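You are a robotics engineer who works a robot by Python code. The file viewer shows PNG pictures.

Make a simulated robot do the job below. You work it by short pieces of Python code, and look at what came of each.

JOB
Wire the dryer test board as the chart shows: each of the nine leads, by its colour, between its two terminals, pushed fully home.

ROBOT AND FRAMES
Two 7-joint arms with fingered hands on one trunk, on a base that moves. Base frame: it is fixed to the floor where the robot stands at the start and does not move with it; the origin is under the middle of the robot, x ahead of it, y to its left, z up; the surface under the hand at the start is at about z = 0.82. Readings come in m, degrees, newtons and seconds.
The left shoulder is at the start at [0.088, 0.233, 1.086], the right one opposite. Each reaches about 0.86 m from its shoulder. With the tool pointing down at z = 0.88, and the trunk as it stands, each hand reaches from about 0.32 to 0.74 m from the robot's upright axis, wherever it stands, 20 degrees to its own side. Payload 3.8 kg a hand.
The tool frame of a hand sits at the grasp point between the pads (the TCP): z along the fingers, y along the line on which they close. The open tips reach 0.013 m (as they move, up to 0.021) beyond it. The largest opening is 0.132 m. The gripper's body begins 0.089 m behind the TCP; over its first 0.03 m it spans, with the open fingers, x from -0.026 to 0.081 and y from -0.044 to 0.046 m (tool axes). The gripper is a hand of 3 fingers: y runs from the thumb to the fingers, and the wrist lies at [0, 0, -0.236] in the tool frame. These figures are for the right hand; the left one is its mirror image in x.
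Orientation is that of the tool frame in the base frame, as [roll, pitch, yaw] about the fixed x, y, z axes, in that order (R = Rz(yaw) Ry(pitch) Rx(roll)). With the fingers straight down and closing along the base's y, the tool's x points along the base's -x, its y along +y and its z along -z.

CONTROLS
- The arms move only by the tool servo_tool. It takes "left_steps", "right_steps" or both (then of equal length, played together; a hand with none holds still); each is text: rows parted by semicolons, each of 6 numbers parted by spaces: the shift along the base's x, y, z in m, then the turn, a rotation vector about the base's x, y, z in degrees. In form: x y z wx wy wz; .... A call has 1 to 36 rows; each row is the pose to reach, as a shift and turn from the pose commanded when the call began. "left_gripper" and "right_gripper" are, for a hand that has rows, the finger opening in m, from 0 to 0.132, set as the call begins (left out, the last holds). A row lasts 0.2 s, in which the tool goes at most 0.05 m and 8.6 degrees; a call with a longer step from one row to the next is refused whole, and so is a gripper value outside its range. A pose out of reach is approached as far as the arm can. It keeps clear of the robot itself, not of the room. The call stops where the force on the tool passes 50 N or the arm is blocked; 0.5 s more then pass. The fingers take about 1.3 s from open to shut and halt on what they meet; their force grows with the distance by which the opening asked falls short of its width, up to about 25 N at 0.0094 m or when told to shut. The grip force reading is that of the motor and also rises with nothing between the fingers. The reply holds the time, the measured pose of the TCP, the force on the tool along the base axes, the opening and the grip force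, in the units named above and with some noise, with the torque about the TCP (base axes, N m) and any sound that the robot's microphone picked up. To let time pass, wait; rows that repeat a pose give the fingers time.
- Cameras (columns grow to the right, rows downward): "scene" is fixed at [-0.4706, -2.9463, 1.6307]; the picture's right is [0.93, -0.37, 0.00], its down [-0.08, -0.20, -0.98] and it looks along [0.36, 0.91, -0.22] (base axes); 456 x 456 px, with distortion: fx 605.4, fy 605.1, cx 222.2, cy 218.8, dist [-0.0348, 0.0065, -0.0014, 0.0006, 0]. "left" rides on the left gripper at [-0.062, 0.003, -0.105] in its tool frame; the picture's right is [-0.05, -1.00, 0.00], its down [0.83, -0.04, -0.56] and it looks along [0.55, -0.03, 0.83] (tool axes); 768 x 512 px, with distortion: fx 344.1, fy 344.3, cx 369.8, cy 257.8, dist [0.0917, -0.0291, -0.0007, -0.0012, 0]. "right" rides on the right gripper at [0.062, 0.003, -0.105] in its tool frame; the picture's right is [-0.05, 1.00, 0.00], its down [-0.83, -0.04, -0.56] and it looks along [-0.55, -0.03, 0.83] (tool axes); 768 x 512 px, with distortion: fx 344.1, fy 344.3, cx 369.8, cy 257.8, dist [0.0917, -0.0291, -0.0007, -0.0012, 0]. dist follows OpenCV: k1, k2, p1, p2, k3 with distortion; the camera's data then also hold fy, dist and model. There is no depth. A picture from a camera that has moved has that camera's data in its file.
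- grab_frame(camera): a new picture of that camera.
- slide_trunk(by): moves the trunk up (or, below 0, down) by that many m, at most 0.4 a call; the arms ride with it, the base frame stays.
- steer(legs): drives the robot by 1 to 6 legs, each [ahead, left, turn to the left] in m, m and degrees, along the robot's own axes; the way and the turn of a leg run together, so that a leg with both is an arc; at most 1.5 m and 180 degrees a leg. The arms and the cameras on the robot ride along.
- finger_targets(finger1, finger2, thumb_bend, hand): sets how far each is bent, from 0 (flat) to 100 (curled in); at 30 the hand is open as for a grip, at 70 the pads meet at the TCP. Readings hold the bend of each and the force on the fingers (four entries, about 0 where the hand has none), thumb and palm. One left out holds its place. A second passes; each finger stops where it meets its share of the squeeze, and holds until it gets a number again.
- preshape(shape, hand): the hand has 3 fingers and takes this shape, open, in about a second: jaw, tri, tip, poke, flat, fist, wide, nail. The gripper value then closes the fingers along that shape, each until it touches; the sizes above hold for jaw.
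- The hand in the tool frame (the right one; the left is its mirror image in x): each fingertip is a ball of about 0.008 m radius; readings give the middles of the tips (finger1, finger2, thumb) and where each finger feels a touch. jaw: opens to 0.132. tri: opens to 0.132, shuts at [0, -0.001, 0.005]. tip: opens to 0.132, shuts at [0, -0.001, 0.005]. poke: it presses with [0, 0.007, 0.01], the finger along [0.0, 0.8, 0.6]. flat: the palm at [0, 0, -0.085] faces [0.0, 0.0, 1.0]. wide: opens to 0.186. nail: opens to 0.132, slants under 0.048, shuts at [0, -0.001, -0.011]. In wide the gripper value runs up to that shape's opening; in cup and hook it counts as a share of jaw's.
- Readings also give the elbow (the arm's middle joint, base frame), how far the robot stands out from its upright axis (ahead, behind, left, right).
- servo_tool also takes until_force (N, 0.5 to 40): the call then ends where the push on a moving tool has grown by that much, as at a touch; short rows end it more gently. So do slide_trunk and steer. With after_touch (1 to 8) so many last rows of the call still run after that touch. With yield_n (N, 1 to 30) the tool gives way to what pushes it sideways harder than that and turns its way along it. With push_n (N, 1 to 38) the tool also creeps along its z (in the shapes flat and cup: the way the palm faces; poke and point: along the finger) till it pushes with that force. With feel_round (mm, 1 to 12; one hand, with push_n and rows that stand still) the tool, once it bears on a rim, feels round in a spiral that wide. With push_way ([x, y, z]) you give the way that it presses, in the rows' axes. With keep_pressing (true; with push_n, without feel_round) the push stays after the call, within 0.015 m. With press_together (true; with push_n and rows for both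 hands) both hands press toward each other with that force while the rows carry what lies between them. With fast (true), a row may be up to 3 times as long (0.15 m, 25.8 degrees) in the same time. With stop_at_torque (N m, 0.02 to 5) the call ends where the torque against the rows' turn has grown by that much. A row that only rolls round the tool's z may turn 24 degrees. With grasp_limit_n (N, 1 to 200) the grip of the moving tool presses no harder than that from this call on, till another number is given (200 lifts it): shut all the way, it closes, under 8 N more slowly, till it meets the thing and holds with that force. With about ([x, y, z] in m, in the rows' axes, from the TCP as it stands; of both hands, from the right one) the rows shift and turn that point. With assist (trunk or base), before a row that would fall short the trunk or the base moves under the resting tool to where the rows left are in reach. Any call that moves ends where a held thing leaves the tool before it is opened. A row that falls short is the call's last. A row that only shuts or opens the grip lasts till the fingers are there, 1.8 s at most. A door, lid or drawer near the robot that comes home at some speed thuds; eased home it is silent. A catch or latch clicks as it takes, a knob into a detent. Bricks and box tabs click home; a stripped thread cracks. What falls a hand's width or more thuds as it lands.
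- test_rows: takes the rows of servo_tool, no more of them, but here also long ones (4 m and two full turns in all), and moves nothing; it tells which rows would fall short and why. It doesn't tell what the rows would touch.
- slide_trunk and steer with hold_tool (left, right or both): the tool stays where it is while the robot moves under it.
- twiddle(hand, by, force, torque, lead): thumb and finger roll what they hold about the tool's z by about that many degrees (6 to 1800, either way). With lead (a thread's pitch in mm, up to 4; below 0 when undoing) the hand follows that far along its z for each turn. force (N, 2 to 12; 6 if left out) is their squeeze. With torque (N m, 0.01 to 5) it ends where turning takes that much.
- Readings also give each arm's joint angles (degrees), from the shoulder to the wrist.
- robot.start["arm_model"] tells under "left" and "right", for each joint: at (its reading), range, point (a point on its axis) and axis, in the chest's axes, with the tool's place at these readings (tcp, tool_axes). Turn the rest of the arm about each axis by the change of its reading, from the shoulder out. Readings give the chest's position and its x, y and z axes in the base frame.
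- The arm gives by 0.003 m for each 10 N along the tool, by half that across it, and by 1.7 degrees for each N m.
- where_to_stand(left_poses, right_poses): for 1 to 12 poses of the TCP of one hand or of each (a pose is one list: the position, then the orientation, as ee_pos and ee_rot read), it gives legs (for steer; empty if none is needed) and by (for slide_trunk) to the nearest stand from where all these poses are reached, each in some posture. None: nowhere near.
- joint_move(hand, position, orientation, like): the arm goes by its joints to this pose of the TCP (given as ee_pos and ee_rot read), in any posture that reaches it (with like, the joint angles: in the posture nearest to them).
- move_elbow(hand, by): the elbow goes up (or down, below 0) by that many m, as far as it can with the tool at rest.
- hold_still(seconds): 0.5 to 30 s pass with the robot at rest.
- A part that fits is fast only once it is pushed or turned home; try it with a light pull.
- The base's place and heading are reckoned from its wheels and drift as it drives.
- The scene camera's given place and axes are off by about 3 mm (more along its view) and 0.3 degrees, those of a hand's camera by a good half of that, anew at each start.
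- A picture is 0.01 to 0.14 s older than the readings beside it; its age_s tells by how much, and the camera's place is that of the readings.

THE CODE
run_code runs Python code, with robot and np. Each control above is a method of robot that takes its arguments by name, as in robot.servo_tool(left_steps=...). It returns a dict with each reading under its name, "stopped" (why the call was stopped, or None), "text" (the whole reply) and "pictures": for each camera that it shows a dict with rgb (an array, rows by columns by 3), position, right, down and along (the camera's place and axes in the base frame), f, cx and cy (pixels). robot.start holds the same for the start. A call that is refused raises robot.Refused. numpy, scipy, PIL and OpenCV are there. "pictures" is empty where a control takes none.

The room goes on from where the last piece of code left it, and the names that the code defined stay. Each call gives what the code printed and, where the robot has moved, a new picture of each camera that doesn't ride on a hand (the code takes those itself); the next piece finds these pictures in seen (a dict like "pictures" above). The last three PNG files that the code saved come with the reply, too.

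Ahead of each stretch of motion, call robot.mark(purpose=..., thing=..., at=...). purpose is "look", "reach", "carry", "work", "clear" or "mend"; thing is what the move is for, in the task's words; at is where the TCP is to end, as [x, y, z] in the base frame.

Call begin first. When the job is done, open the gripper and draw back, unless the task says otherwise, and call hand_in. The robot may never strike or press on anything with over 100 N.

Request:
begin()

```text
The code runs in /workdir/runs/start0.
t: 0.0
left_ee_pos: [0.531, 0.0399, 1.023]
left_ee_rot: [180.0, 0.0, -180.0]
left_force: [0.5, -0.4, 0.3]
left_ft_torque: [0.0, 0.0, -0.02]
left_finger_gap: 0.1317
left_gripper_force: 0.0
left_shape: jaw
left_bend: [30.0, 30.0, 30.0]
left_finger forces: [0.1, 0.0, 0.1, 0.0, 0.1, 0.0]
left_fingertips: [[-0.012, 0.0735, 0.0045], [0.0113, 0.0732, 0.005], [-0.0007, -0.0753, 0.0044]]
left_joint angles: [126.9, 43.6, -66.6, 79.7, -77.4, 105.4, -22.8]
left_elbow: [0.3914, 0.2897, 1.174]
right_ee_pos: [0.3929, -0.2723, 1.1444]
right_ee_rot: [180.0, 0.0, 179.8]
right_force: [-0.3, 0.2, 0.1]
right_ft_torque: [0.0, -0.01, 0.01]
right_finger_gap: 0.132
right_gripper_force: 0.0
right_shape: jaw
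right_bend: [30.0, 30.0, 30.0]
right_finger forces: [0.0, 0.0, 0.1, 0.1, 0.0, 0.0]
right_fingertips: [[0.0118, 0.0742, 0.0055], [-0.0122, 0.074, 0.0053], [0.0003, -0.0752, 0.0044]]
right_joint angles: [147.0, 88.2, -76.1, 105.2, 126.1, -115.2, -32.4]
right_elbow: [0.232, -0.4777, 1.2379]
trunk travel left (down, up): [-0.375, 0.107]
robot x, y, heading: [-0.0034, -0.002, 0.0]
stands out: [0.618, 0.28, 0.36, 0.548]
chest position: [0.0417, 0.0003, 1.0748]
chest axes: [[0.8929, 0.0, -0.4503], [0.0, 1.0, 0.0], [0.4503, 0.0, 0.8929]]
at 0 s; pictures: scene
```

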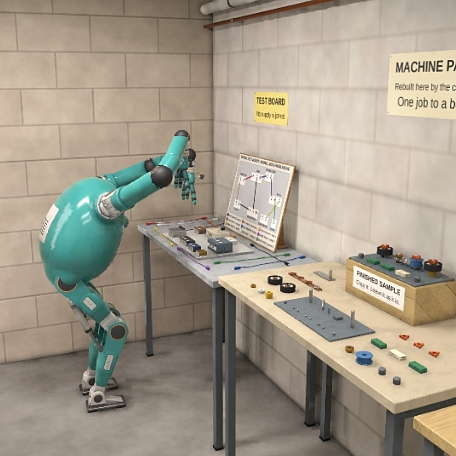

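```python
from PIL import Image
import cv2, json
def grab(cam, name=None, scale=1):
    r=robot.grab_frame(camera=cam)
    p=r['pictures'][cam]
    im=Image.fromarray(p['rgb'])
    if scale!=1: im=im.resize((int(im.width*scale),int(im.height*scale)),Image.LANCZOS)
    im.save(name or cam+'.png')
    return p
pl=grab('left',scale=2); pr=grab('right',scale=2); ps=grab('scene',scale=3)
for p in (pl,pr): print({k:v for k,v in p.items() if k!='rgb'})
print(robot.start.keys())
print(robot.start['arm_model'])
```

```text
{'position': array([0.5924, 0.0439, 1.1283]), 'right': array([ 0.0536, -0.9985, -0.0011]), 'down': array([-0.83  , -0.0451,  0.5559]), 'along': array([-0.5552, -0.0289, -0.8313]), 'f': 344.1, 'cx': 369.8, 'cy': 257.8, 'fy': 344.3, 'dist': array([ 0.0917, -0.0291, -0.0007, -0.0012,  0.    ]), 'model': 'radial', 'age_s': 0.096}
{'position': array([ 0.3316, -0.2692,  1.251 ]), 'right': array([5.300e-02, 9.986e-01, 5.000e-04]), 'down': array([ 0.8297, -0.0443,  0.5565]), 'along': array([ 0.5557, -0.029 , -0.8309]), 'f': 344.1, 'cx': 369.8, 'cy': 257.8, 'fy': 344.3, 'dist': array([ 0.0917, -0.0291, -0.0007, -0.0012,  0.    ]), 'model': 'radial', 'age_s': 0.087}
dict_keys(['stopped', 'text', 't', 'left_ee_pos', 'left_ee_rot', 'left_force', 'left_ft_torque', 'left_finger_gap', 'left_gripper_force', 'left_shape', 'left_bend', 'left_finger forces', 'left_fingertips', 'left_joint angles', 'left_elbow', 'right_ee_pos', 'right_ee_rot', 'right_force', 'right_ft_torque', 'right_finger_gap', 'right_gripper_force', 'right_shape', 'right_bend', 'right_finger forces', 'right_fingertips', 'right_joint angles', 'right_elbow', 'trunk travel left (down, up)', 'robot x, y, heading', 'stands out', 'chest position', 'chest axes', 'pictures', 'arm_model'])
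{'left': {'at': [126.95, 43.65, -66.63, 79.7, -77.4, 105.39, -22.85], 'range': [[-66.0, 170.0], [-23.0, 147.0], [-147.0, 147.0], [2.0, 144.0], [-164.0, 164.0], [-115.0, 115.0], [-172.0, 172.0]], 'point': [[0.02, 0.1739, 0.0], [0.0363, 0.2333, 0.0312], [0.1055, 0.259, 0.0937], [0.2696, 0.2911, 0.2481], [0.3104, 0.2192, 0.304], [0.3539, 0.0394, 0.386], [0.3787, 0.0394, 0.3369]], 'axis': [[0.0, -0.9553, -0.2955], [-0.6011, -0.2362, 0.7635], [-0.7155, -0.2666, -0.6458], [0.693, -0.1539, -0.7043], [-0.2149, 0.8885, -0.4055], [0.8227, 0.3884, 0.415], [-0.4503, 0.0, 0.8929]], 'slides': [False, False, False, False, False, False, False], 'tcp': [0.4603, 0.0394, 0.175], 'tool_axes': [[-0.8929, -0.0001, -0.4503], [-0.0001, 1.0, 0.0], [0.4503, 0.0, -0.8929]]}, 'right': {'at': [147.0, 88.24, -76.11, 105.2, 126.07, -115.17, -32.41], 'range': [[-66.0, 170.0], [-23.0, 147.0], [-147.0, 147.0], [2.0, 144.0], [-164.0, 164.0], [-115.0, 115.0], [-172.0, 172.0]], 'point': [[0.02, -0.1739, 0.0], [0.0311, -0.2318, 0.0358], [0.0482, -0.3114, 0.088], [0.097, -0.4804, 0.2325], [0.1274, -0.4268, 0.3109], [0.1764, -0.2723, 0.4321], [0.2011, -0.2723, 0.383]], 'axis': [[0.0, -0.9553, 0.2955], [0.8387, -0.161, -0.5203], [0.1769, -0.8231, 0.5397], [-0.9378, 0.0255, 0.3463], [0.242, 0.7634, 0.5989], [0.7534, -0.5368, 0.3798], [0.4505, 0.0006, -0.8928]], 'slides': [False, False, False, False, False, False, False], 'tcp': [0.2828, -0.2722, 0.2211], 'tool_axes': [[-0.8928, 0.0009, -0.4505], [0.0005, 1.0, 0.001], [0.4505, 0.0006, -0.8928]]}}
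at 0 s; pictures: left.png, right.png, scene.png
```

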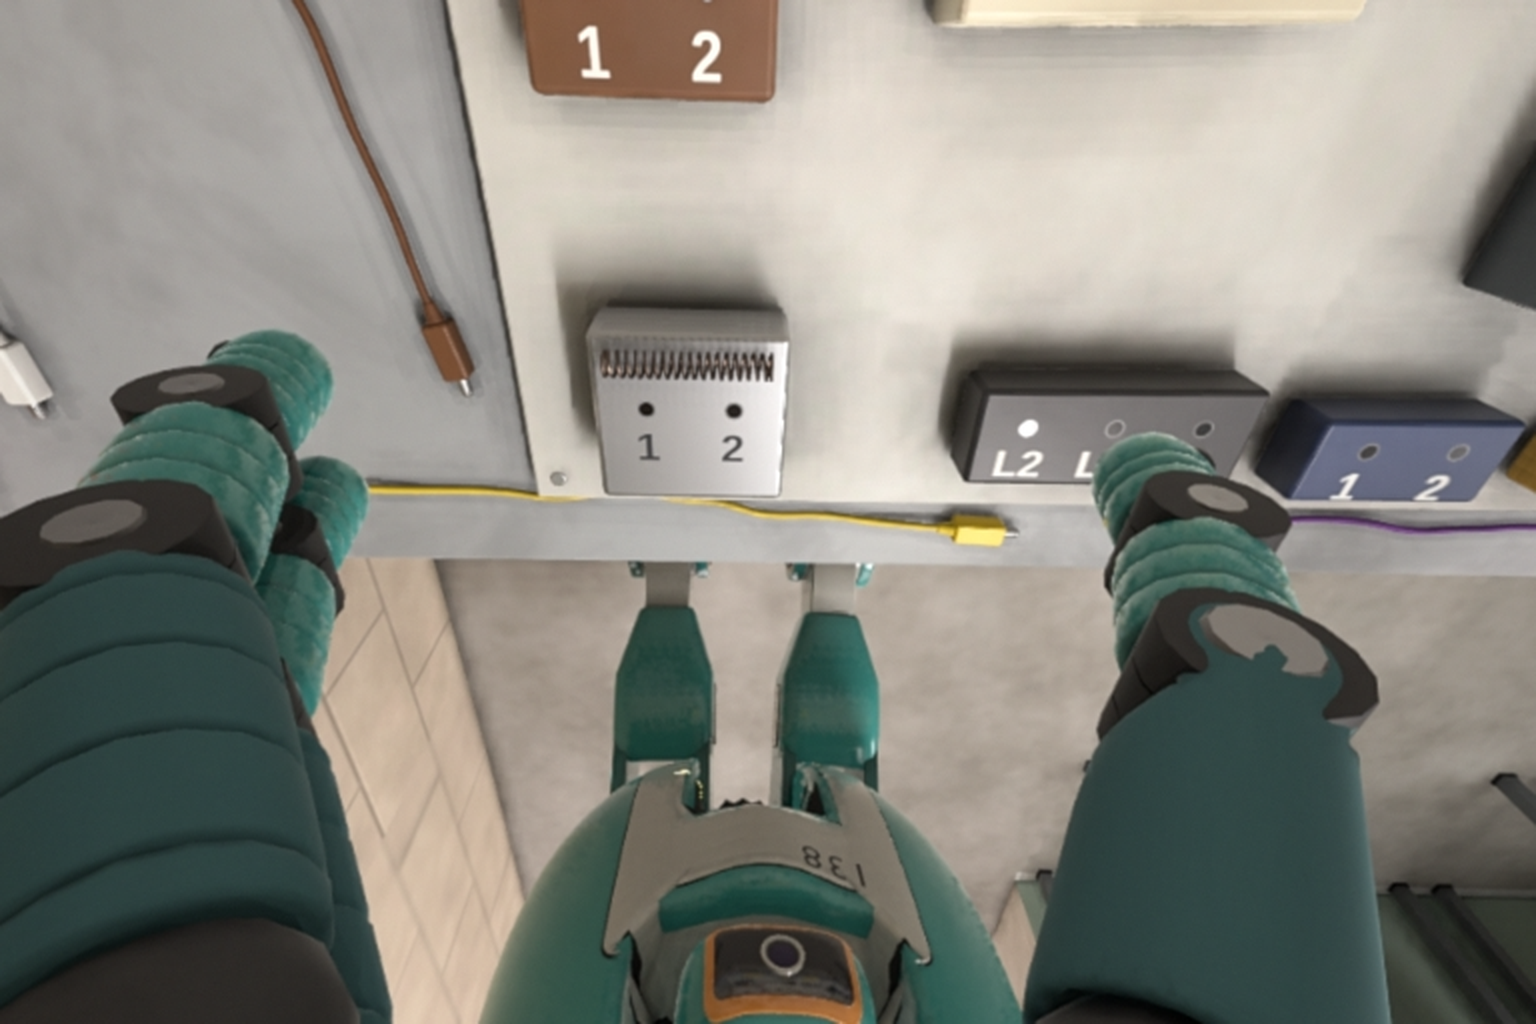

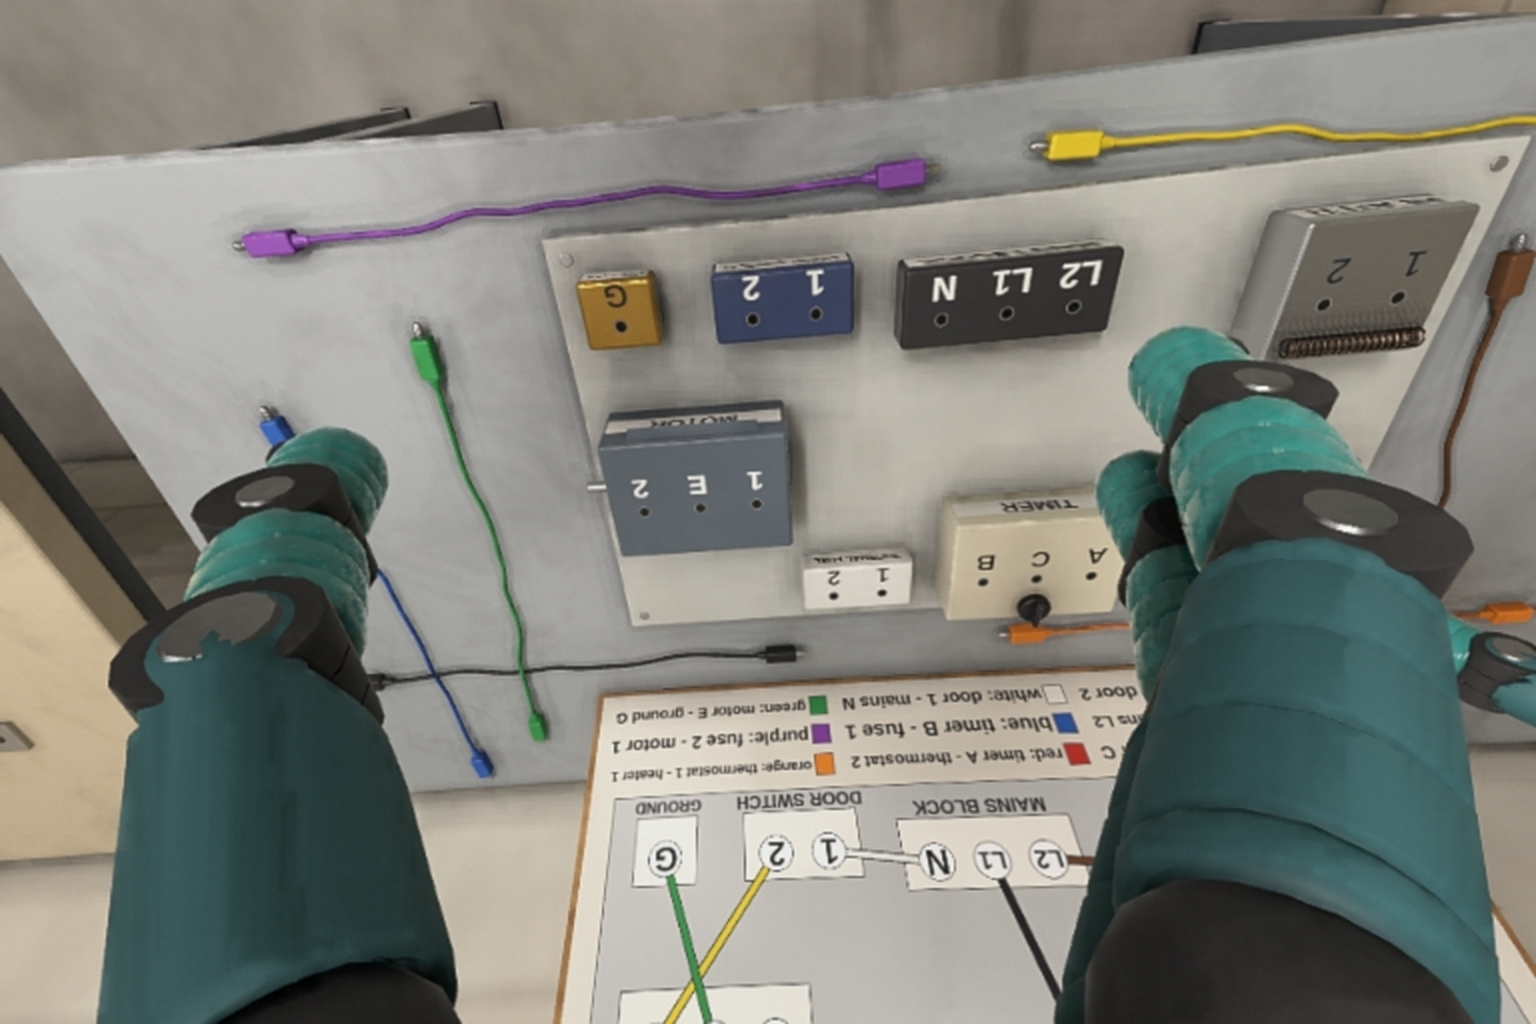

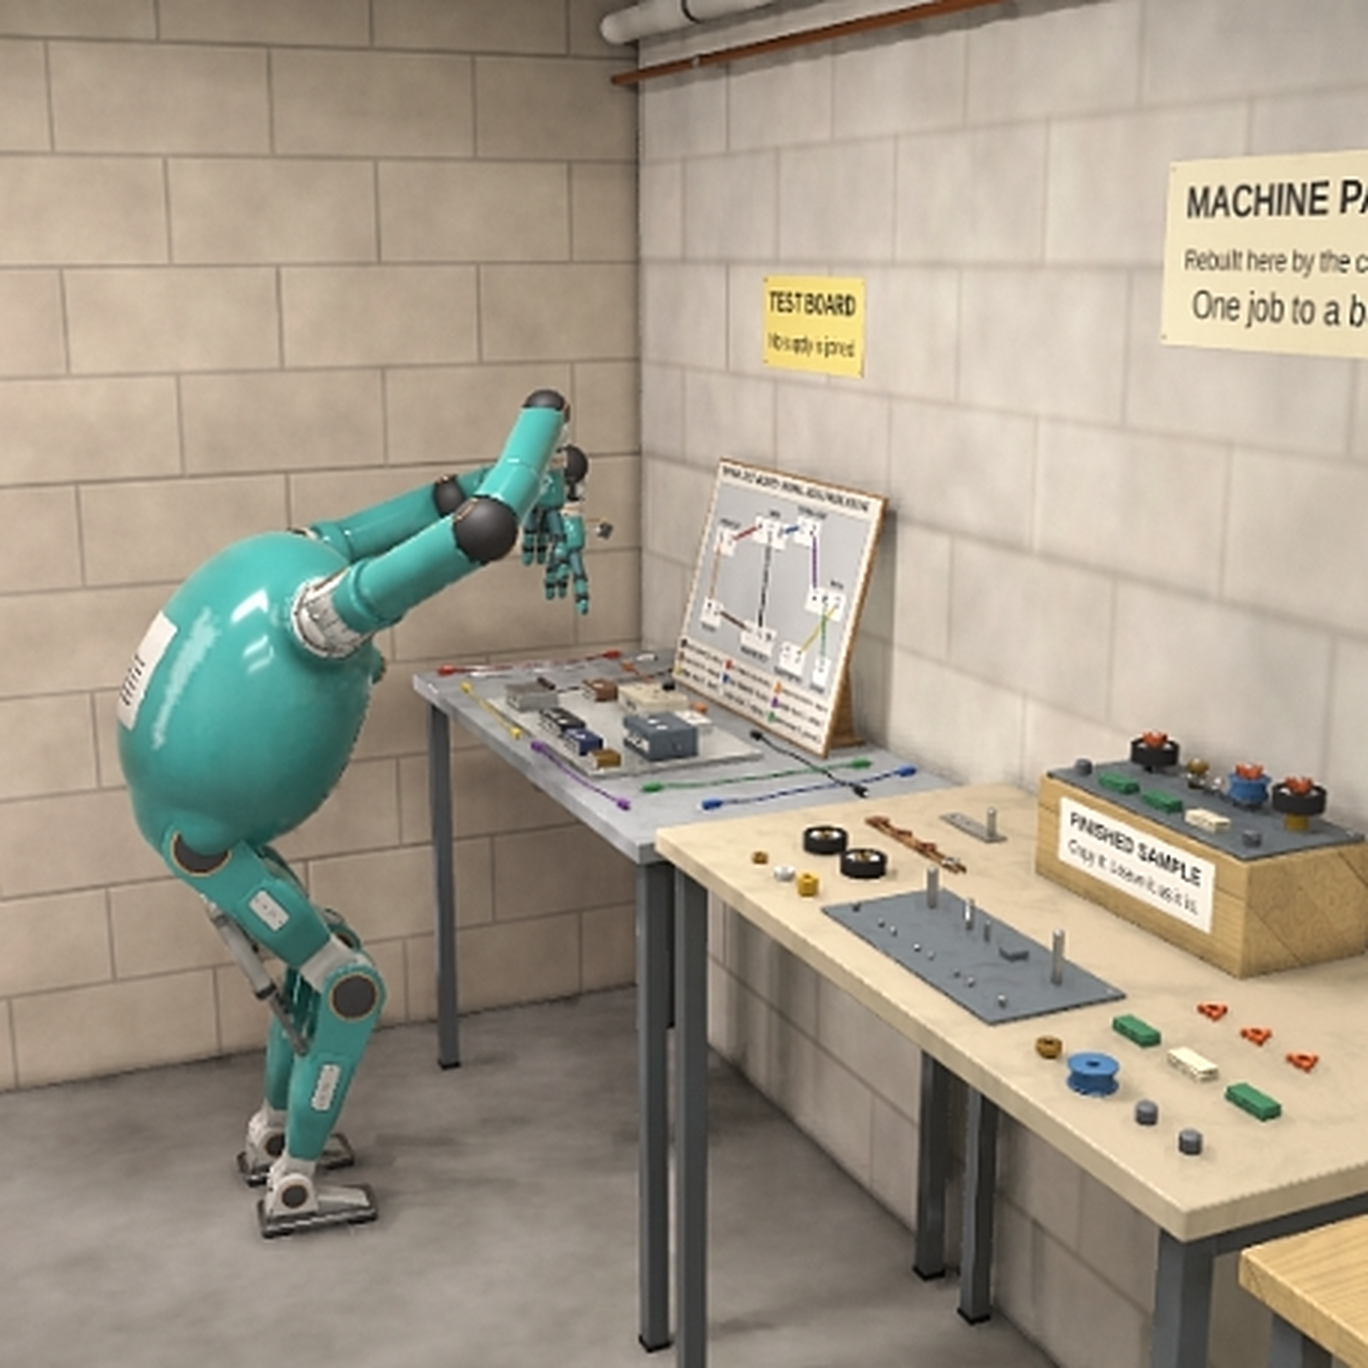

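```python
import time, pickle
from scipy.spatial.transform import Rotation as Rot
np.set_printoptions(precision=4,suppress=True,linewidth=160)
def stack(cam,n=6):
    ps=[robot.grab_frame(camera=cam)['pictures'][cam] for _ in range(n)]
    p=dict(ps[-1]); p['rgb']=np.mean([q['rgb'].astype(np.float32) for q in ps],0)
    for k in ('position','right','down','along'): p[k]=np.mean([q[k] for q in ps],0)
    return p
def KD(p):
    return np.array([[p['f'],0,p['cx']],[0,p.get('fy',p['f']),p['cy']],[0,0,1.]]), np.array(p['dist'],float)
def Rc(p):
    R=np.array([p['right'],p['down'],p['along']],float).T
    u,s,vt=np.linalg.svd(R); return u@vt
def ray(p,uv):
    K,D=KD(p)
    n=cv2.undistortPointsIter(np.array(uv,float).reshape(-1,1,2),K,D,None,None,(3,50,1e-9)).reshape(-1,2)
    d=np.c_[n,np.ones(len(n))]@Rc(p).T
    d/=np.linalg.norm(d,axis=1)[:,None]
    return d[0] if np.ndim(uv)==1 else d
def onz(p,uv,z):
    d=ray(p,uv); o=np.array(p['position'])
    if d.ndim==1: return o+d*(z-o[2])/d[2]
    return o+d*((z-o[2])/d[:,2])[:,None]
def proj(p,X):
    K,D=KD(p); X=np.array(X,float); one=X.ndim==1
    c=(X.reshape(-1,3)-p['position'])@Rc(p)
    x=c[:,0]/c[:,2]; y=c[:,1]/c[:,2]; r2=x*x+y*y
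    k=1+D[0]*r2+D[1]*r2*r2
    xd=x*k+2*D[2]*x*y+D[3]*(r2+2*x*x); yd=y*k+D[2]*(r2+2*y*y)+2*D[3]*x*y
    uv=np.c_[K[0,0]*xd+K[0,2],K[1,1]*yd+K[1,2]]
    uv[(c[:,2]<=0)|(r2>3.2)]=-1e4
    return uv[0] if one else uv
def tri(obs):
    A=np.zeros((3,3));b=np.zeros(3)
    for p,uv in obs:
        d=ray(p,uv);M=np.eye(3)-np.outer(d,d);A+=M;b+=M@p['position']
    X=np.linalg.solve(A,b)
    return X,[proj(p,X)-np.array(uv) for p,uv in obs]
def crop(p,box,s,name,grid=10,pts=None,gain=1):
    x0,y0,x1,y1=[int(round(b)) for b in box]
    M=np.array([[s,0,-(x0)*s],[0,s,-(y0)*s]],float)
    im=cv2.warpAffine(np.clip(p['rgb'].astype(np.float32)*gain,0,255),M,(int((x1-x0)*s),int((y1-y0)*s)),flags=cv2.INTER_CUBIC)
    im=np.ascontiguousarray(np.clip(im,0,255).astype(np.uint8))
    if grid:
        for x in range((x0//grid+1)*grid,x1,grid):
            cv2.line(im,(int((x-x0)*s),0),(int((x-x0)*s),8),(255,0,0),1); cv2.putText(im,str(x),(int((x-x0)*s)-12,20),0,0.4,(255,0,0),1)
        for y in range((y0//grid+1)*grid,y1,grid):
            cv2.line(im,(0,int((y-y0)*s)),(8,int((y-y0)*s)),(255,0,0),1); cv2.putText(im,str(y),(10,int((y-y0)*s)+4),0,0.4,(255,0,0),1)
    if pts is not None:
        for u in np.array(pts).reshape(-1,2):
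            if abs(u[0])<5000: cv2.drawMarker(im,(int(round((u[0]-x0)*s)),int(round((u[1]-y0)*s))),(255,0,255),0,9,1)
    if name: Image.fromarray(im).save(name)
    return im
def ortho(p,z,xr,yr,res=0.001,name=None,grid=0.05):
    # picture: up = +x, left = +y
    xs=np.arange(xr[1],xr[0],-res); ys=np.arange(yr[1],yr[0],-res)
    X,Y=np.meshgrid(xs,ys,indexing='ij')
    uv=proj(p,np.c_[X.ravel(),Y.ravel(),np.full(X.size,z)]).astype(np.float32)
    im=cv2.remap(p['rgb'].astype(np.float32),uv[:,0].reshape(X.shape),uv[:,1].reshape(X.shape),cv2.INTER_CUBIC)
    im=np.ascontiguousarray(np.clip(im,0,255).astype(np.uint8))
    if grid:
        for x in np.arange(np.ceil(xr[0]/grid)*grid,xr[1],grid):
            r=int(round((xr[1]-x)/res)); cv2.line(im,(0,r),(10,r),(255,0,0),1); cv2.putText(im,'%.2f'%x,(12,r+4),0,0.4,(255,0,0),1)
            for y in np.arange(np.ceil(yr[0]/grid)*grid,yr[1],grid):
                cv2.drawMarker(im,(int(round((yr[1]-y)/res)),r),(255,0,0),0,5,1)
        for y in np.arange(np.ceil(yr[0]/grid)*grid,yr[1],grid):
            c=int(round((yr[1]-y)/res)); cv2.line(im,(c,0),(c,10),(255,0,0),1); cv2.putText(im,'%.2f'%y,(c-18,22),0,0.4,(255,0,0),1)
    if name: Image.fromarray(im).save(name)
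    return im
L0=stack('left',8);R0=stack('right',8);S0=stack('scene',16)
crop(S0,(125,140,325,290),7,'a.png')
ortho(R0,0.825,(0.25,0.95),(-0.7,0.5),0.0008,'b.png')
ortho(L0,0.825,(0.25,0.7),(-0.4,0.5),0.0008,'c.png')
```

```text
at 0 s; pictures: a.png, b.png, c.png
```

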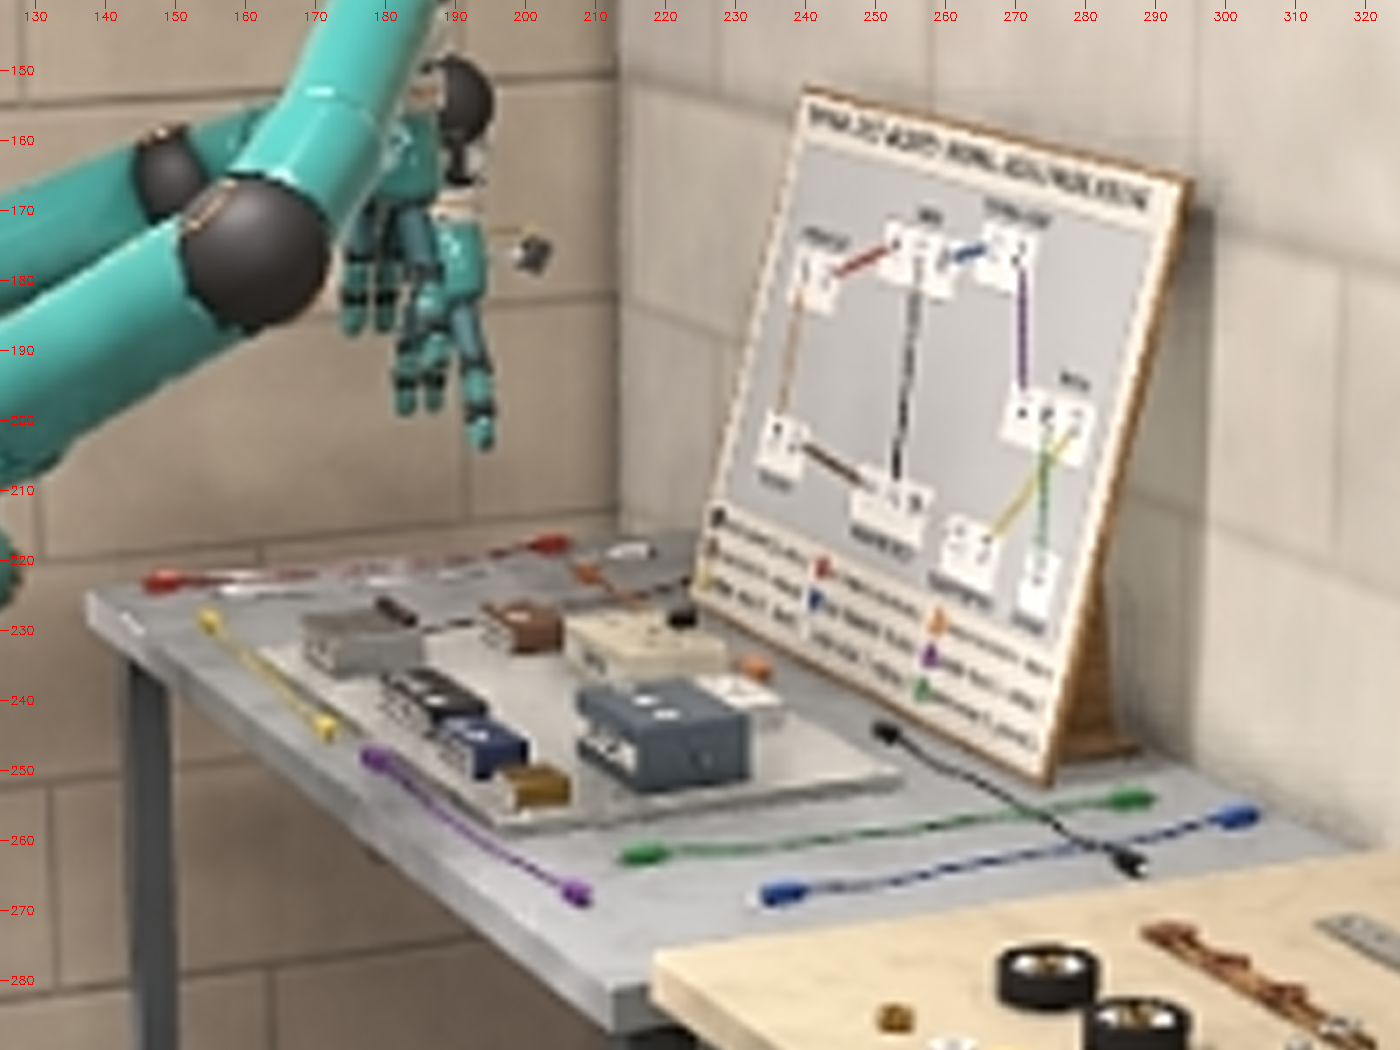

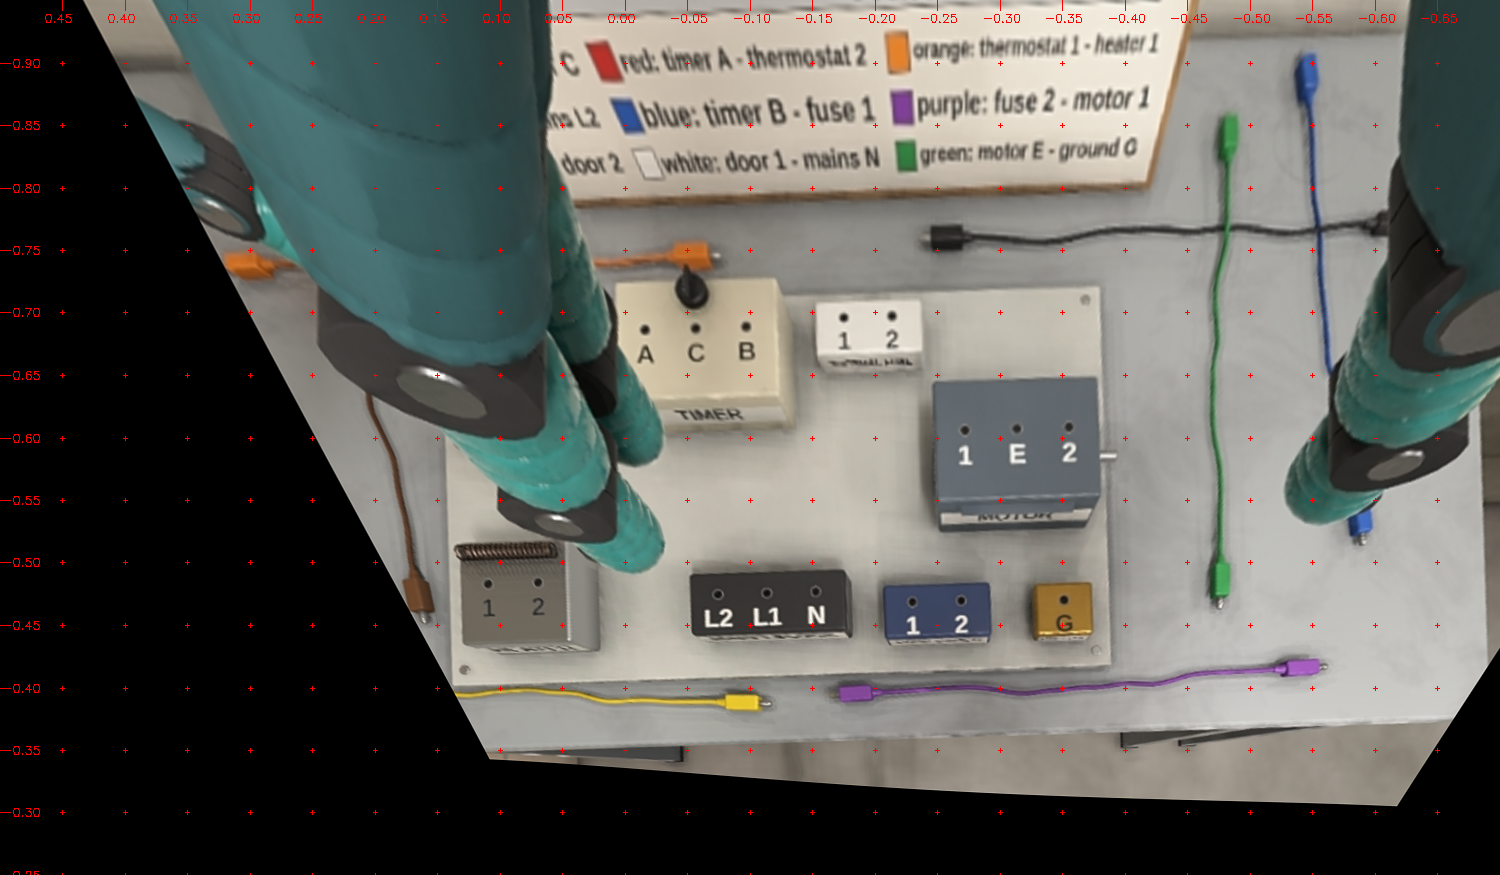

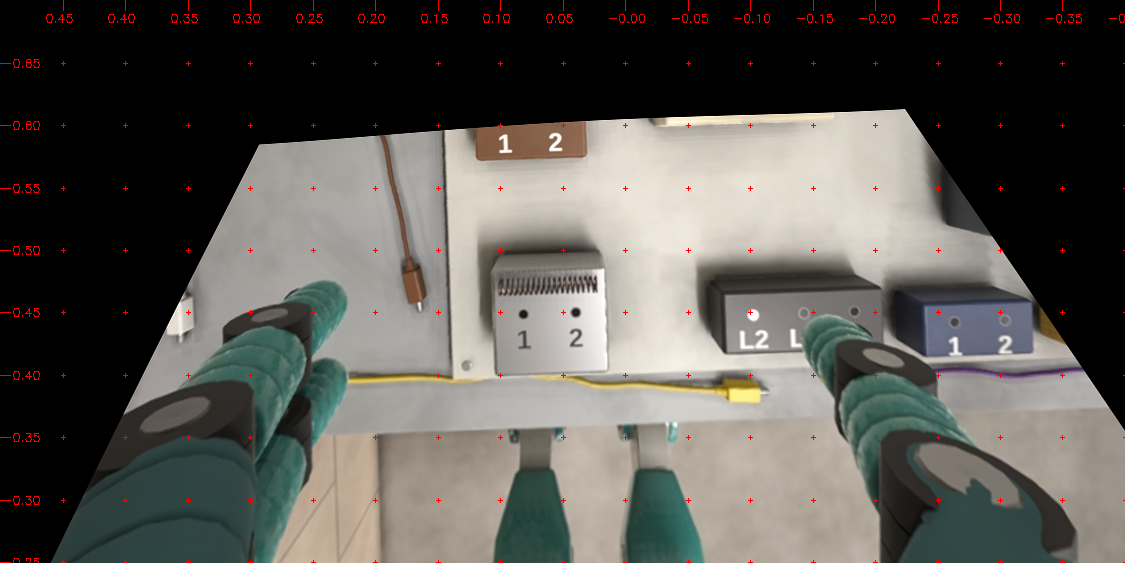

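```python
a=crop(L0,(195,140,255,210),10,None); b=crop(L0,(460,230,520,300),10,None)
Image.fromarray(np.hstack([a,b])).save('a.png')
crop(R0,(270,55,770,200),3.4,'b.png',grid=20)
crop(L0,(270,140,768,280),3.4,'c.png',grid=20)
```

```text
at 0 s; pictures: a.png, b.png, c.png
```

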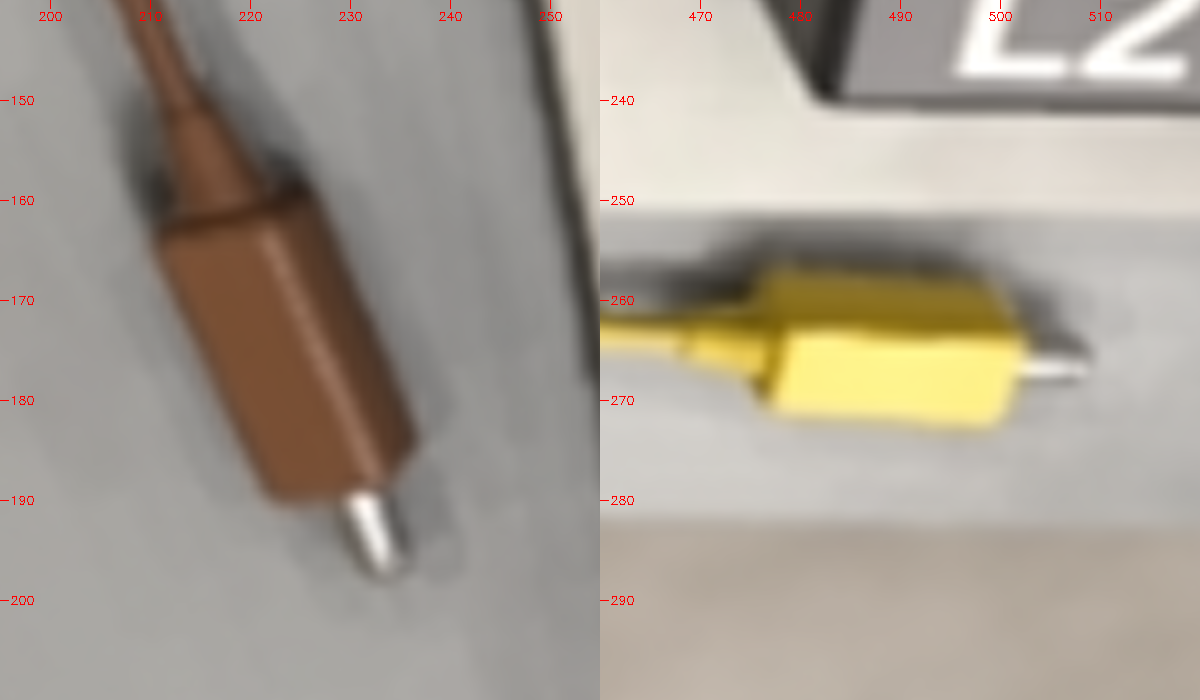

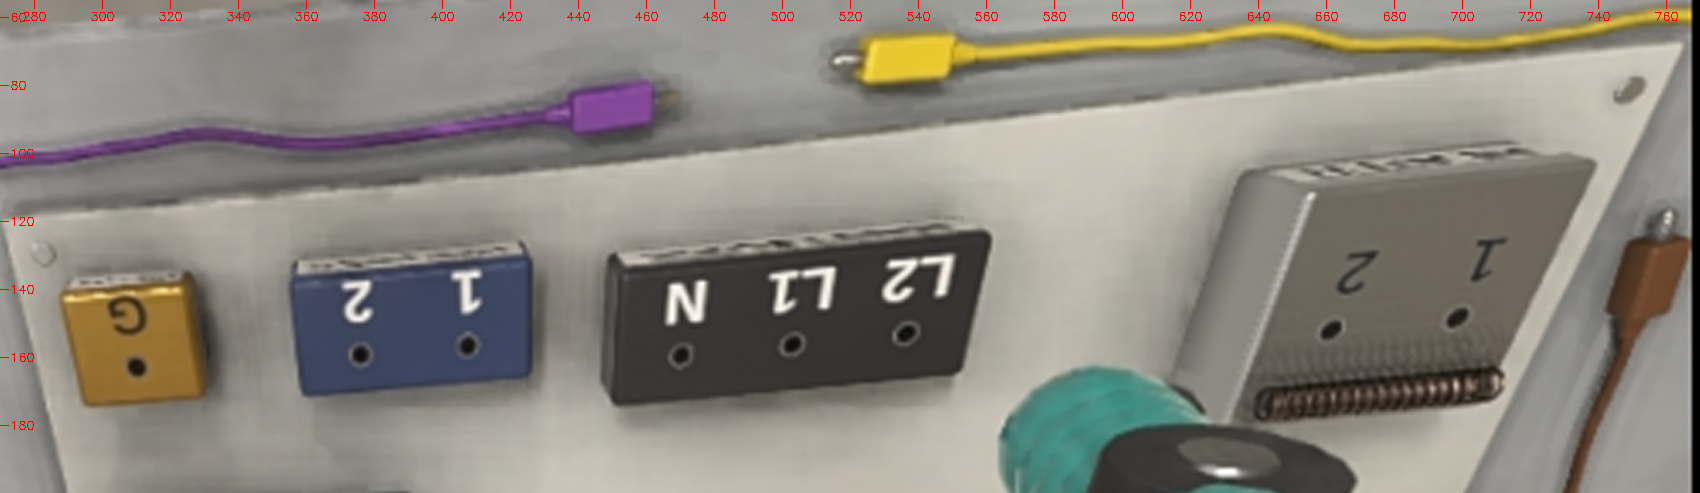

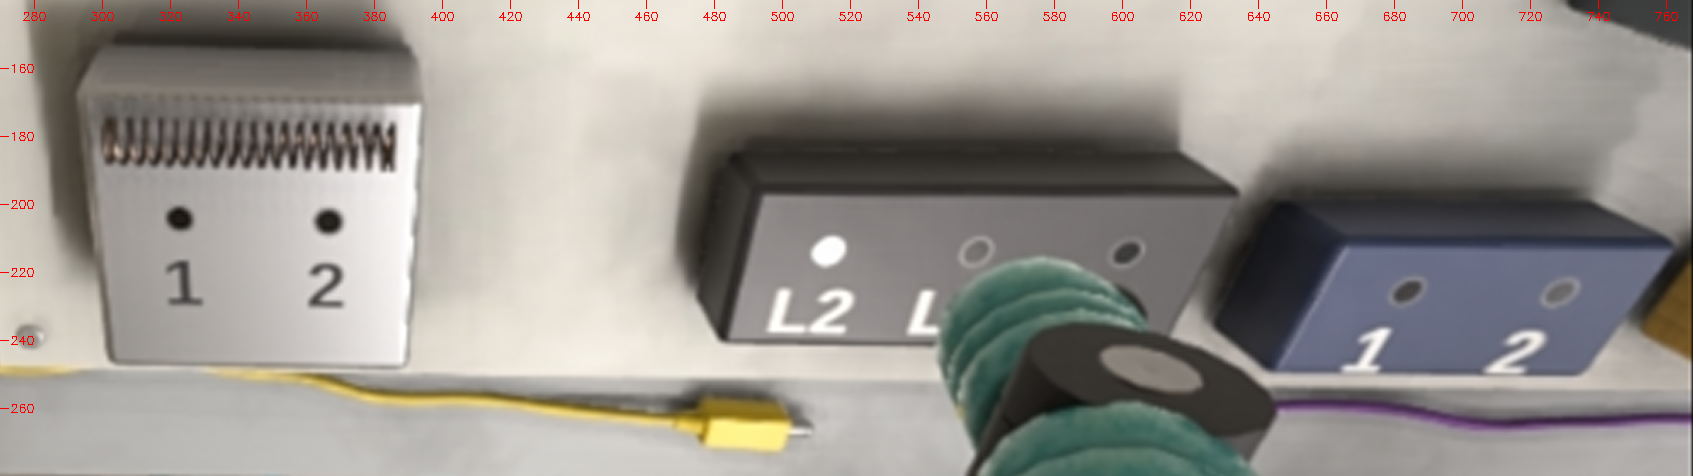

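```python
def cb(x,y,x0,y0,s): return (x0+x/s,y0+y/s)
obsR={'H1':cb(1457,317,270,55,3.4),'H2':cb(1331,329,270,55,3.4),'L2':cb(906,333,270,55,3.4),'L1':cb(792,344,270,55,3.4),'N':cb(681,355,270,55,3.4),'D1':cb(468,345,270,55,3.4),'D2':cb(361,354,270,55,3.4),'G':cb(137,367,270,55,3.4),'screw':cb(1629,89,270,55,3.4)}
obsL={'H1':cb(180,218,270,140,3.4),'H2':cb(328,221,270,140,3.4),'L2':cb(828,251,270,140,3.4),'L1':cb(976,252,270,140,3.4),'N':cb(1127,253,270,140,3.4),'D1':cb(1408,292,270,140,3.4),'D2':cb(1561,293,270,140,3.4),'screw':cb(29,337,270,140,3.4)}
for k in obsL:
    X,e=tri([(R0,obsR[k]),(L0,obsL[k])]); print(k,X,np.round(e,1).ravel())
print('ytip',tri([(R0,cb(832,61,270,55,3.4)),(L0,(509.3,266.5))]))
print('btip',tri([(R0,cb(1668,211,270,55,3.4)),(L0,(234,198))]))
for uv in [(478.5,263),(502.5,264),(500,272.5),(476.8,271)]: print(onz(L0,uv,0.832))
for uv in [(476.5,257),(498.5,258)]: print(onz(L0,uv,0.82))
for uv in [(210.5,163.5),(221.5,162.3),(232.7,189),(222,190.3)]: print(onz(L0,uv,0.832))
print(onz(L0,(234,198),0.826),onz(L0,(509.3,266.5),0.826))
crop(R0,(280,190,620,330),5,'a.png',grid=20)
crop(S0,(160,210,260,265),14,'b.png',grid=5)
```

```text
H1 [0.4685 0.0758 0.8644] [ 1.3 -0.6  0.9 -0.9]
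H2 [0.4696 0.0397 0.8641] [ 1.1 -0.6  0.8 -0.8]
L2 [ 0.4636 -0.0877  0.8562] [ 0.6 -0.6  0.8 -0.6]
L1 [ 0.4647 -0.1241  0.8561] [ 0.4 -0.5  0.7 -0.5]
N [ 0.466  -0.1604  0.8562] [ 0.3 -0.4  0.6 -0.4]
D1 [ 0.4582 -0.2321  0.8565] [ 0.2 -0.3  0.5 -0.2]
D2 [ 0.4594 -0.2683  0.8564] [ 0.1 -0.1  0.3 -0.1]
screw [0.4124 0.1244 0.831 ] [ 1.9 -0.8  1.  -1. ]
ytip (array([ 0.3871, -0.116 ,  0.8247]), [array([ 0.509 , -0.5099]), array([ 0.4786, -0.3729])])
btip (array([0.4515, 0.1624, 0.825 ]), [array([ 2.3185, -0.7801]), array([ 1.4144, -1.2558])])
[ 0.3941 -0.0794  0.832 ]
[ 0.3942 -0.1041  0.832 ]
[ 0.3833 -0.1044  0.832 ]
[ 0.3839 -0.08    0.832 ]
[ 0.3937 -0.0805  0.82  ]
[ 0.3936 -0.1039  0.82  ]
[0.4842 0.1752 0.832 ]
[0.4859 0.1658 0.832 ]
[0.4621 0.1608 0.832 ]
[0.4602 0.1704 0.832 ]
[0.4506 0.1635 0.826 ] [ 0.3874 -0.115   0.826 ]
at 0 s; pictures: a.png, b.png
```

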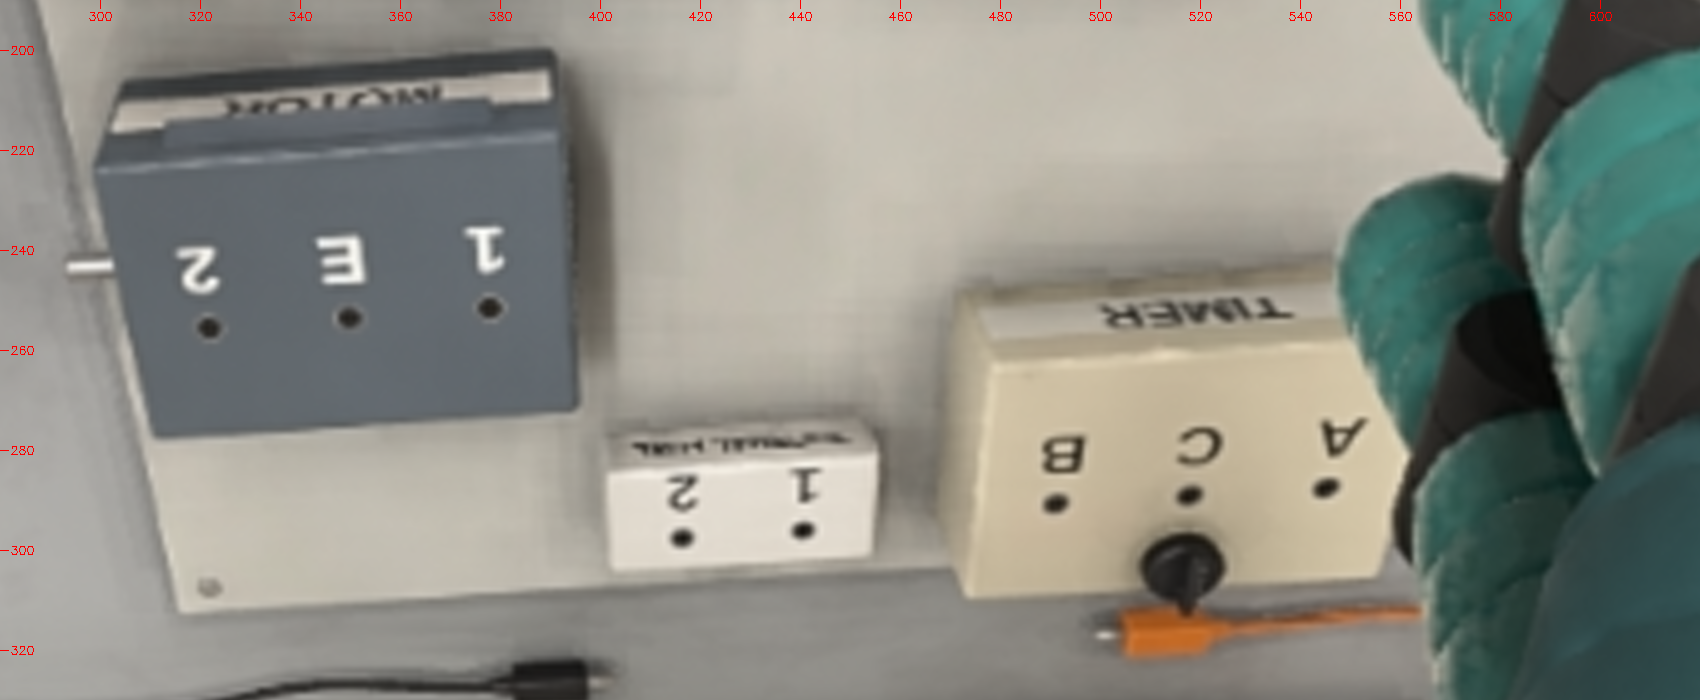

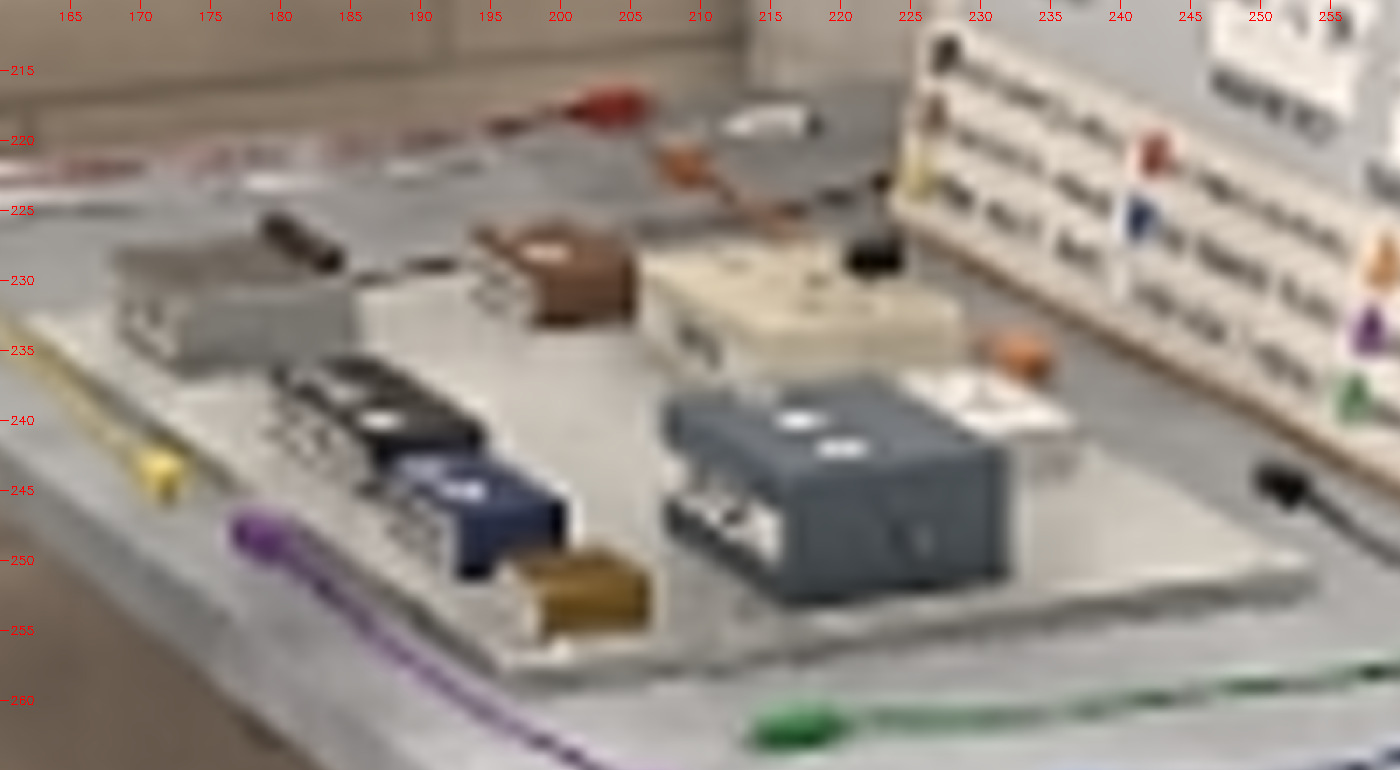

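```python
def show(r,hands=('left','right')):
    print('t',r.get('t'),'stopped',r.get('stopped'))
    for h in hands:
        print(h,'pos',r[h+'_ee_pos'],'rot',r[h+'_ee_rot'],'F',r[h+'_force'],'T',r[h+'_ft_torque'],'gap',r[h+'_finger_gap'],'gf',r[h+'_gripper_force'])
        print('   q',r[h+'_joint angles'],'tips',r[h+'_fingertips'],'ff',r[h+'_finger forces'],'bend',r[h+'_bend'])
robot.mark(purpose='reach',thing='green lead',at=[0.84,-0.483,0.83])
r=robot.preshape(shape='tip',hand='right')
print(r['text'])
ST=r
p=stack('right',3); crop(p,(0,0,768,512),2,'a.png',grid=50)
S1=stack('scene',8); crop(S1,(150,130,230,215),12,'b.png',grid=10)
```

```text
t: 0.9
left_ee_pos: [0.531, 0.0399, 1.023]
left_ee_rot: [180.0, 0.0, -180.0]
left_force: [-0.1, -0.2, -0.2]
left_ft_torque: [0.0, 0.0, -0.02]
left_finger_gap: 0.1317
left_gripper_force: 0.1
left_shape: jaw
left_bend: [30.0, 30.0, 30.0]
left_finger forces: [0.1, 0.1, 0.0, 0.0, 0.0, 0.0]
left_fingertips: [[-0.012, 0.0735, 0.0045], [0.0113, 0.0732, 0.005], [-0.0007, -0.0753, 0.0044]]
left_joint angles: [126.9, 43.6, -66.6, 79.7, -77.4, 105.4, -22.8]
left_elbow: [0.3914, 0.2897, 1.174]
right_ee_pos: [0.3929, -0.2723, 1.1444]
right_ee_rot: [180.0, 0.0, 179.8]
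right_force: [0.5, 0.6, -0.3]
right_ft_torque: [-0.02, -0.02, 0.01]
right_finger_gap: 0.132
right_gripper_force: 0.0
right_shape: tip
right_bend: [30.0, 30.0, 30.0]
right_finger forces: [0.1, 0.0, 0.1, 0.1, 0.0, 0.0]
right_fingertips: [[0.0118, 0.0742, 0.0055], [-0.0122, 0.074, 0.0053], [0.0003, -0.0752, 0.0044]]
right_joint angles: [147.0, 88.2, -76.1, 105.2, 126.1, -115.2, -32.4]
right_elbow: [0.232, -0.4777, 1.2379]
trunk travel left (down, up): [-0.375, 0.107]
robot x, y, heading: [-0.0034, -0.002, 0.0]
stands out: [0.618, 0.28, 0.36, 0.548]
chest position: [0.0417, 0.0003, 1.0748]
chest axes: [[0.8929, 0.0, -0.4503], [0.0, 1.0, 0.0], [0.4503, 0.0, 0.8929]]
at 1 s; pictures: scene, a.png, b.png
```

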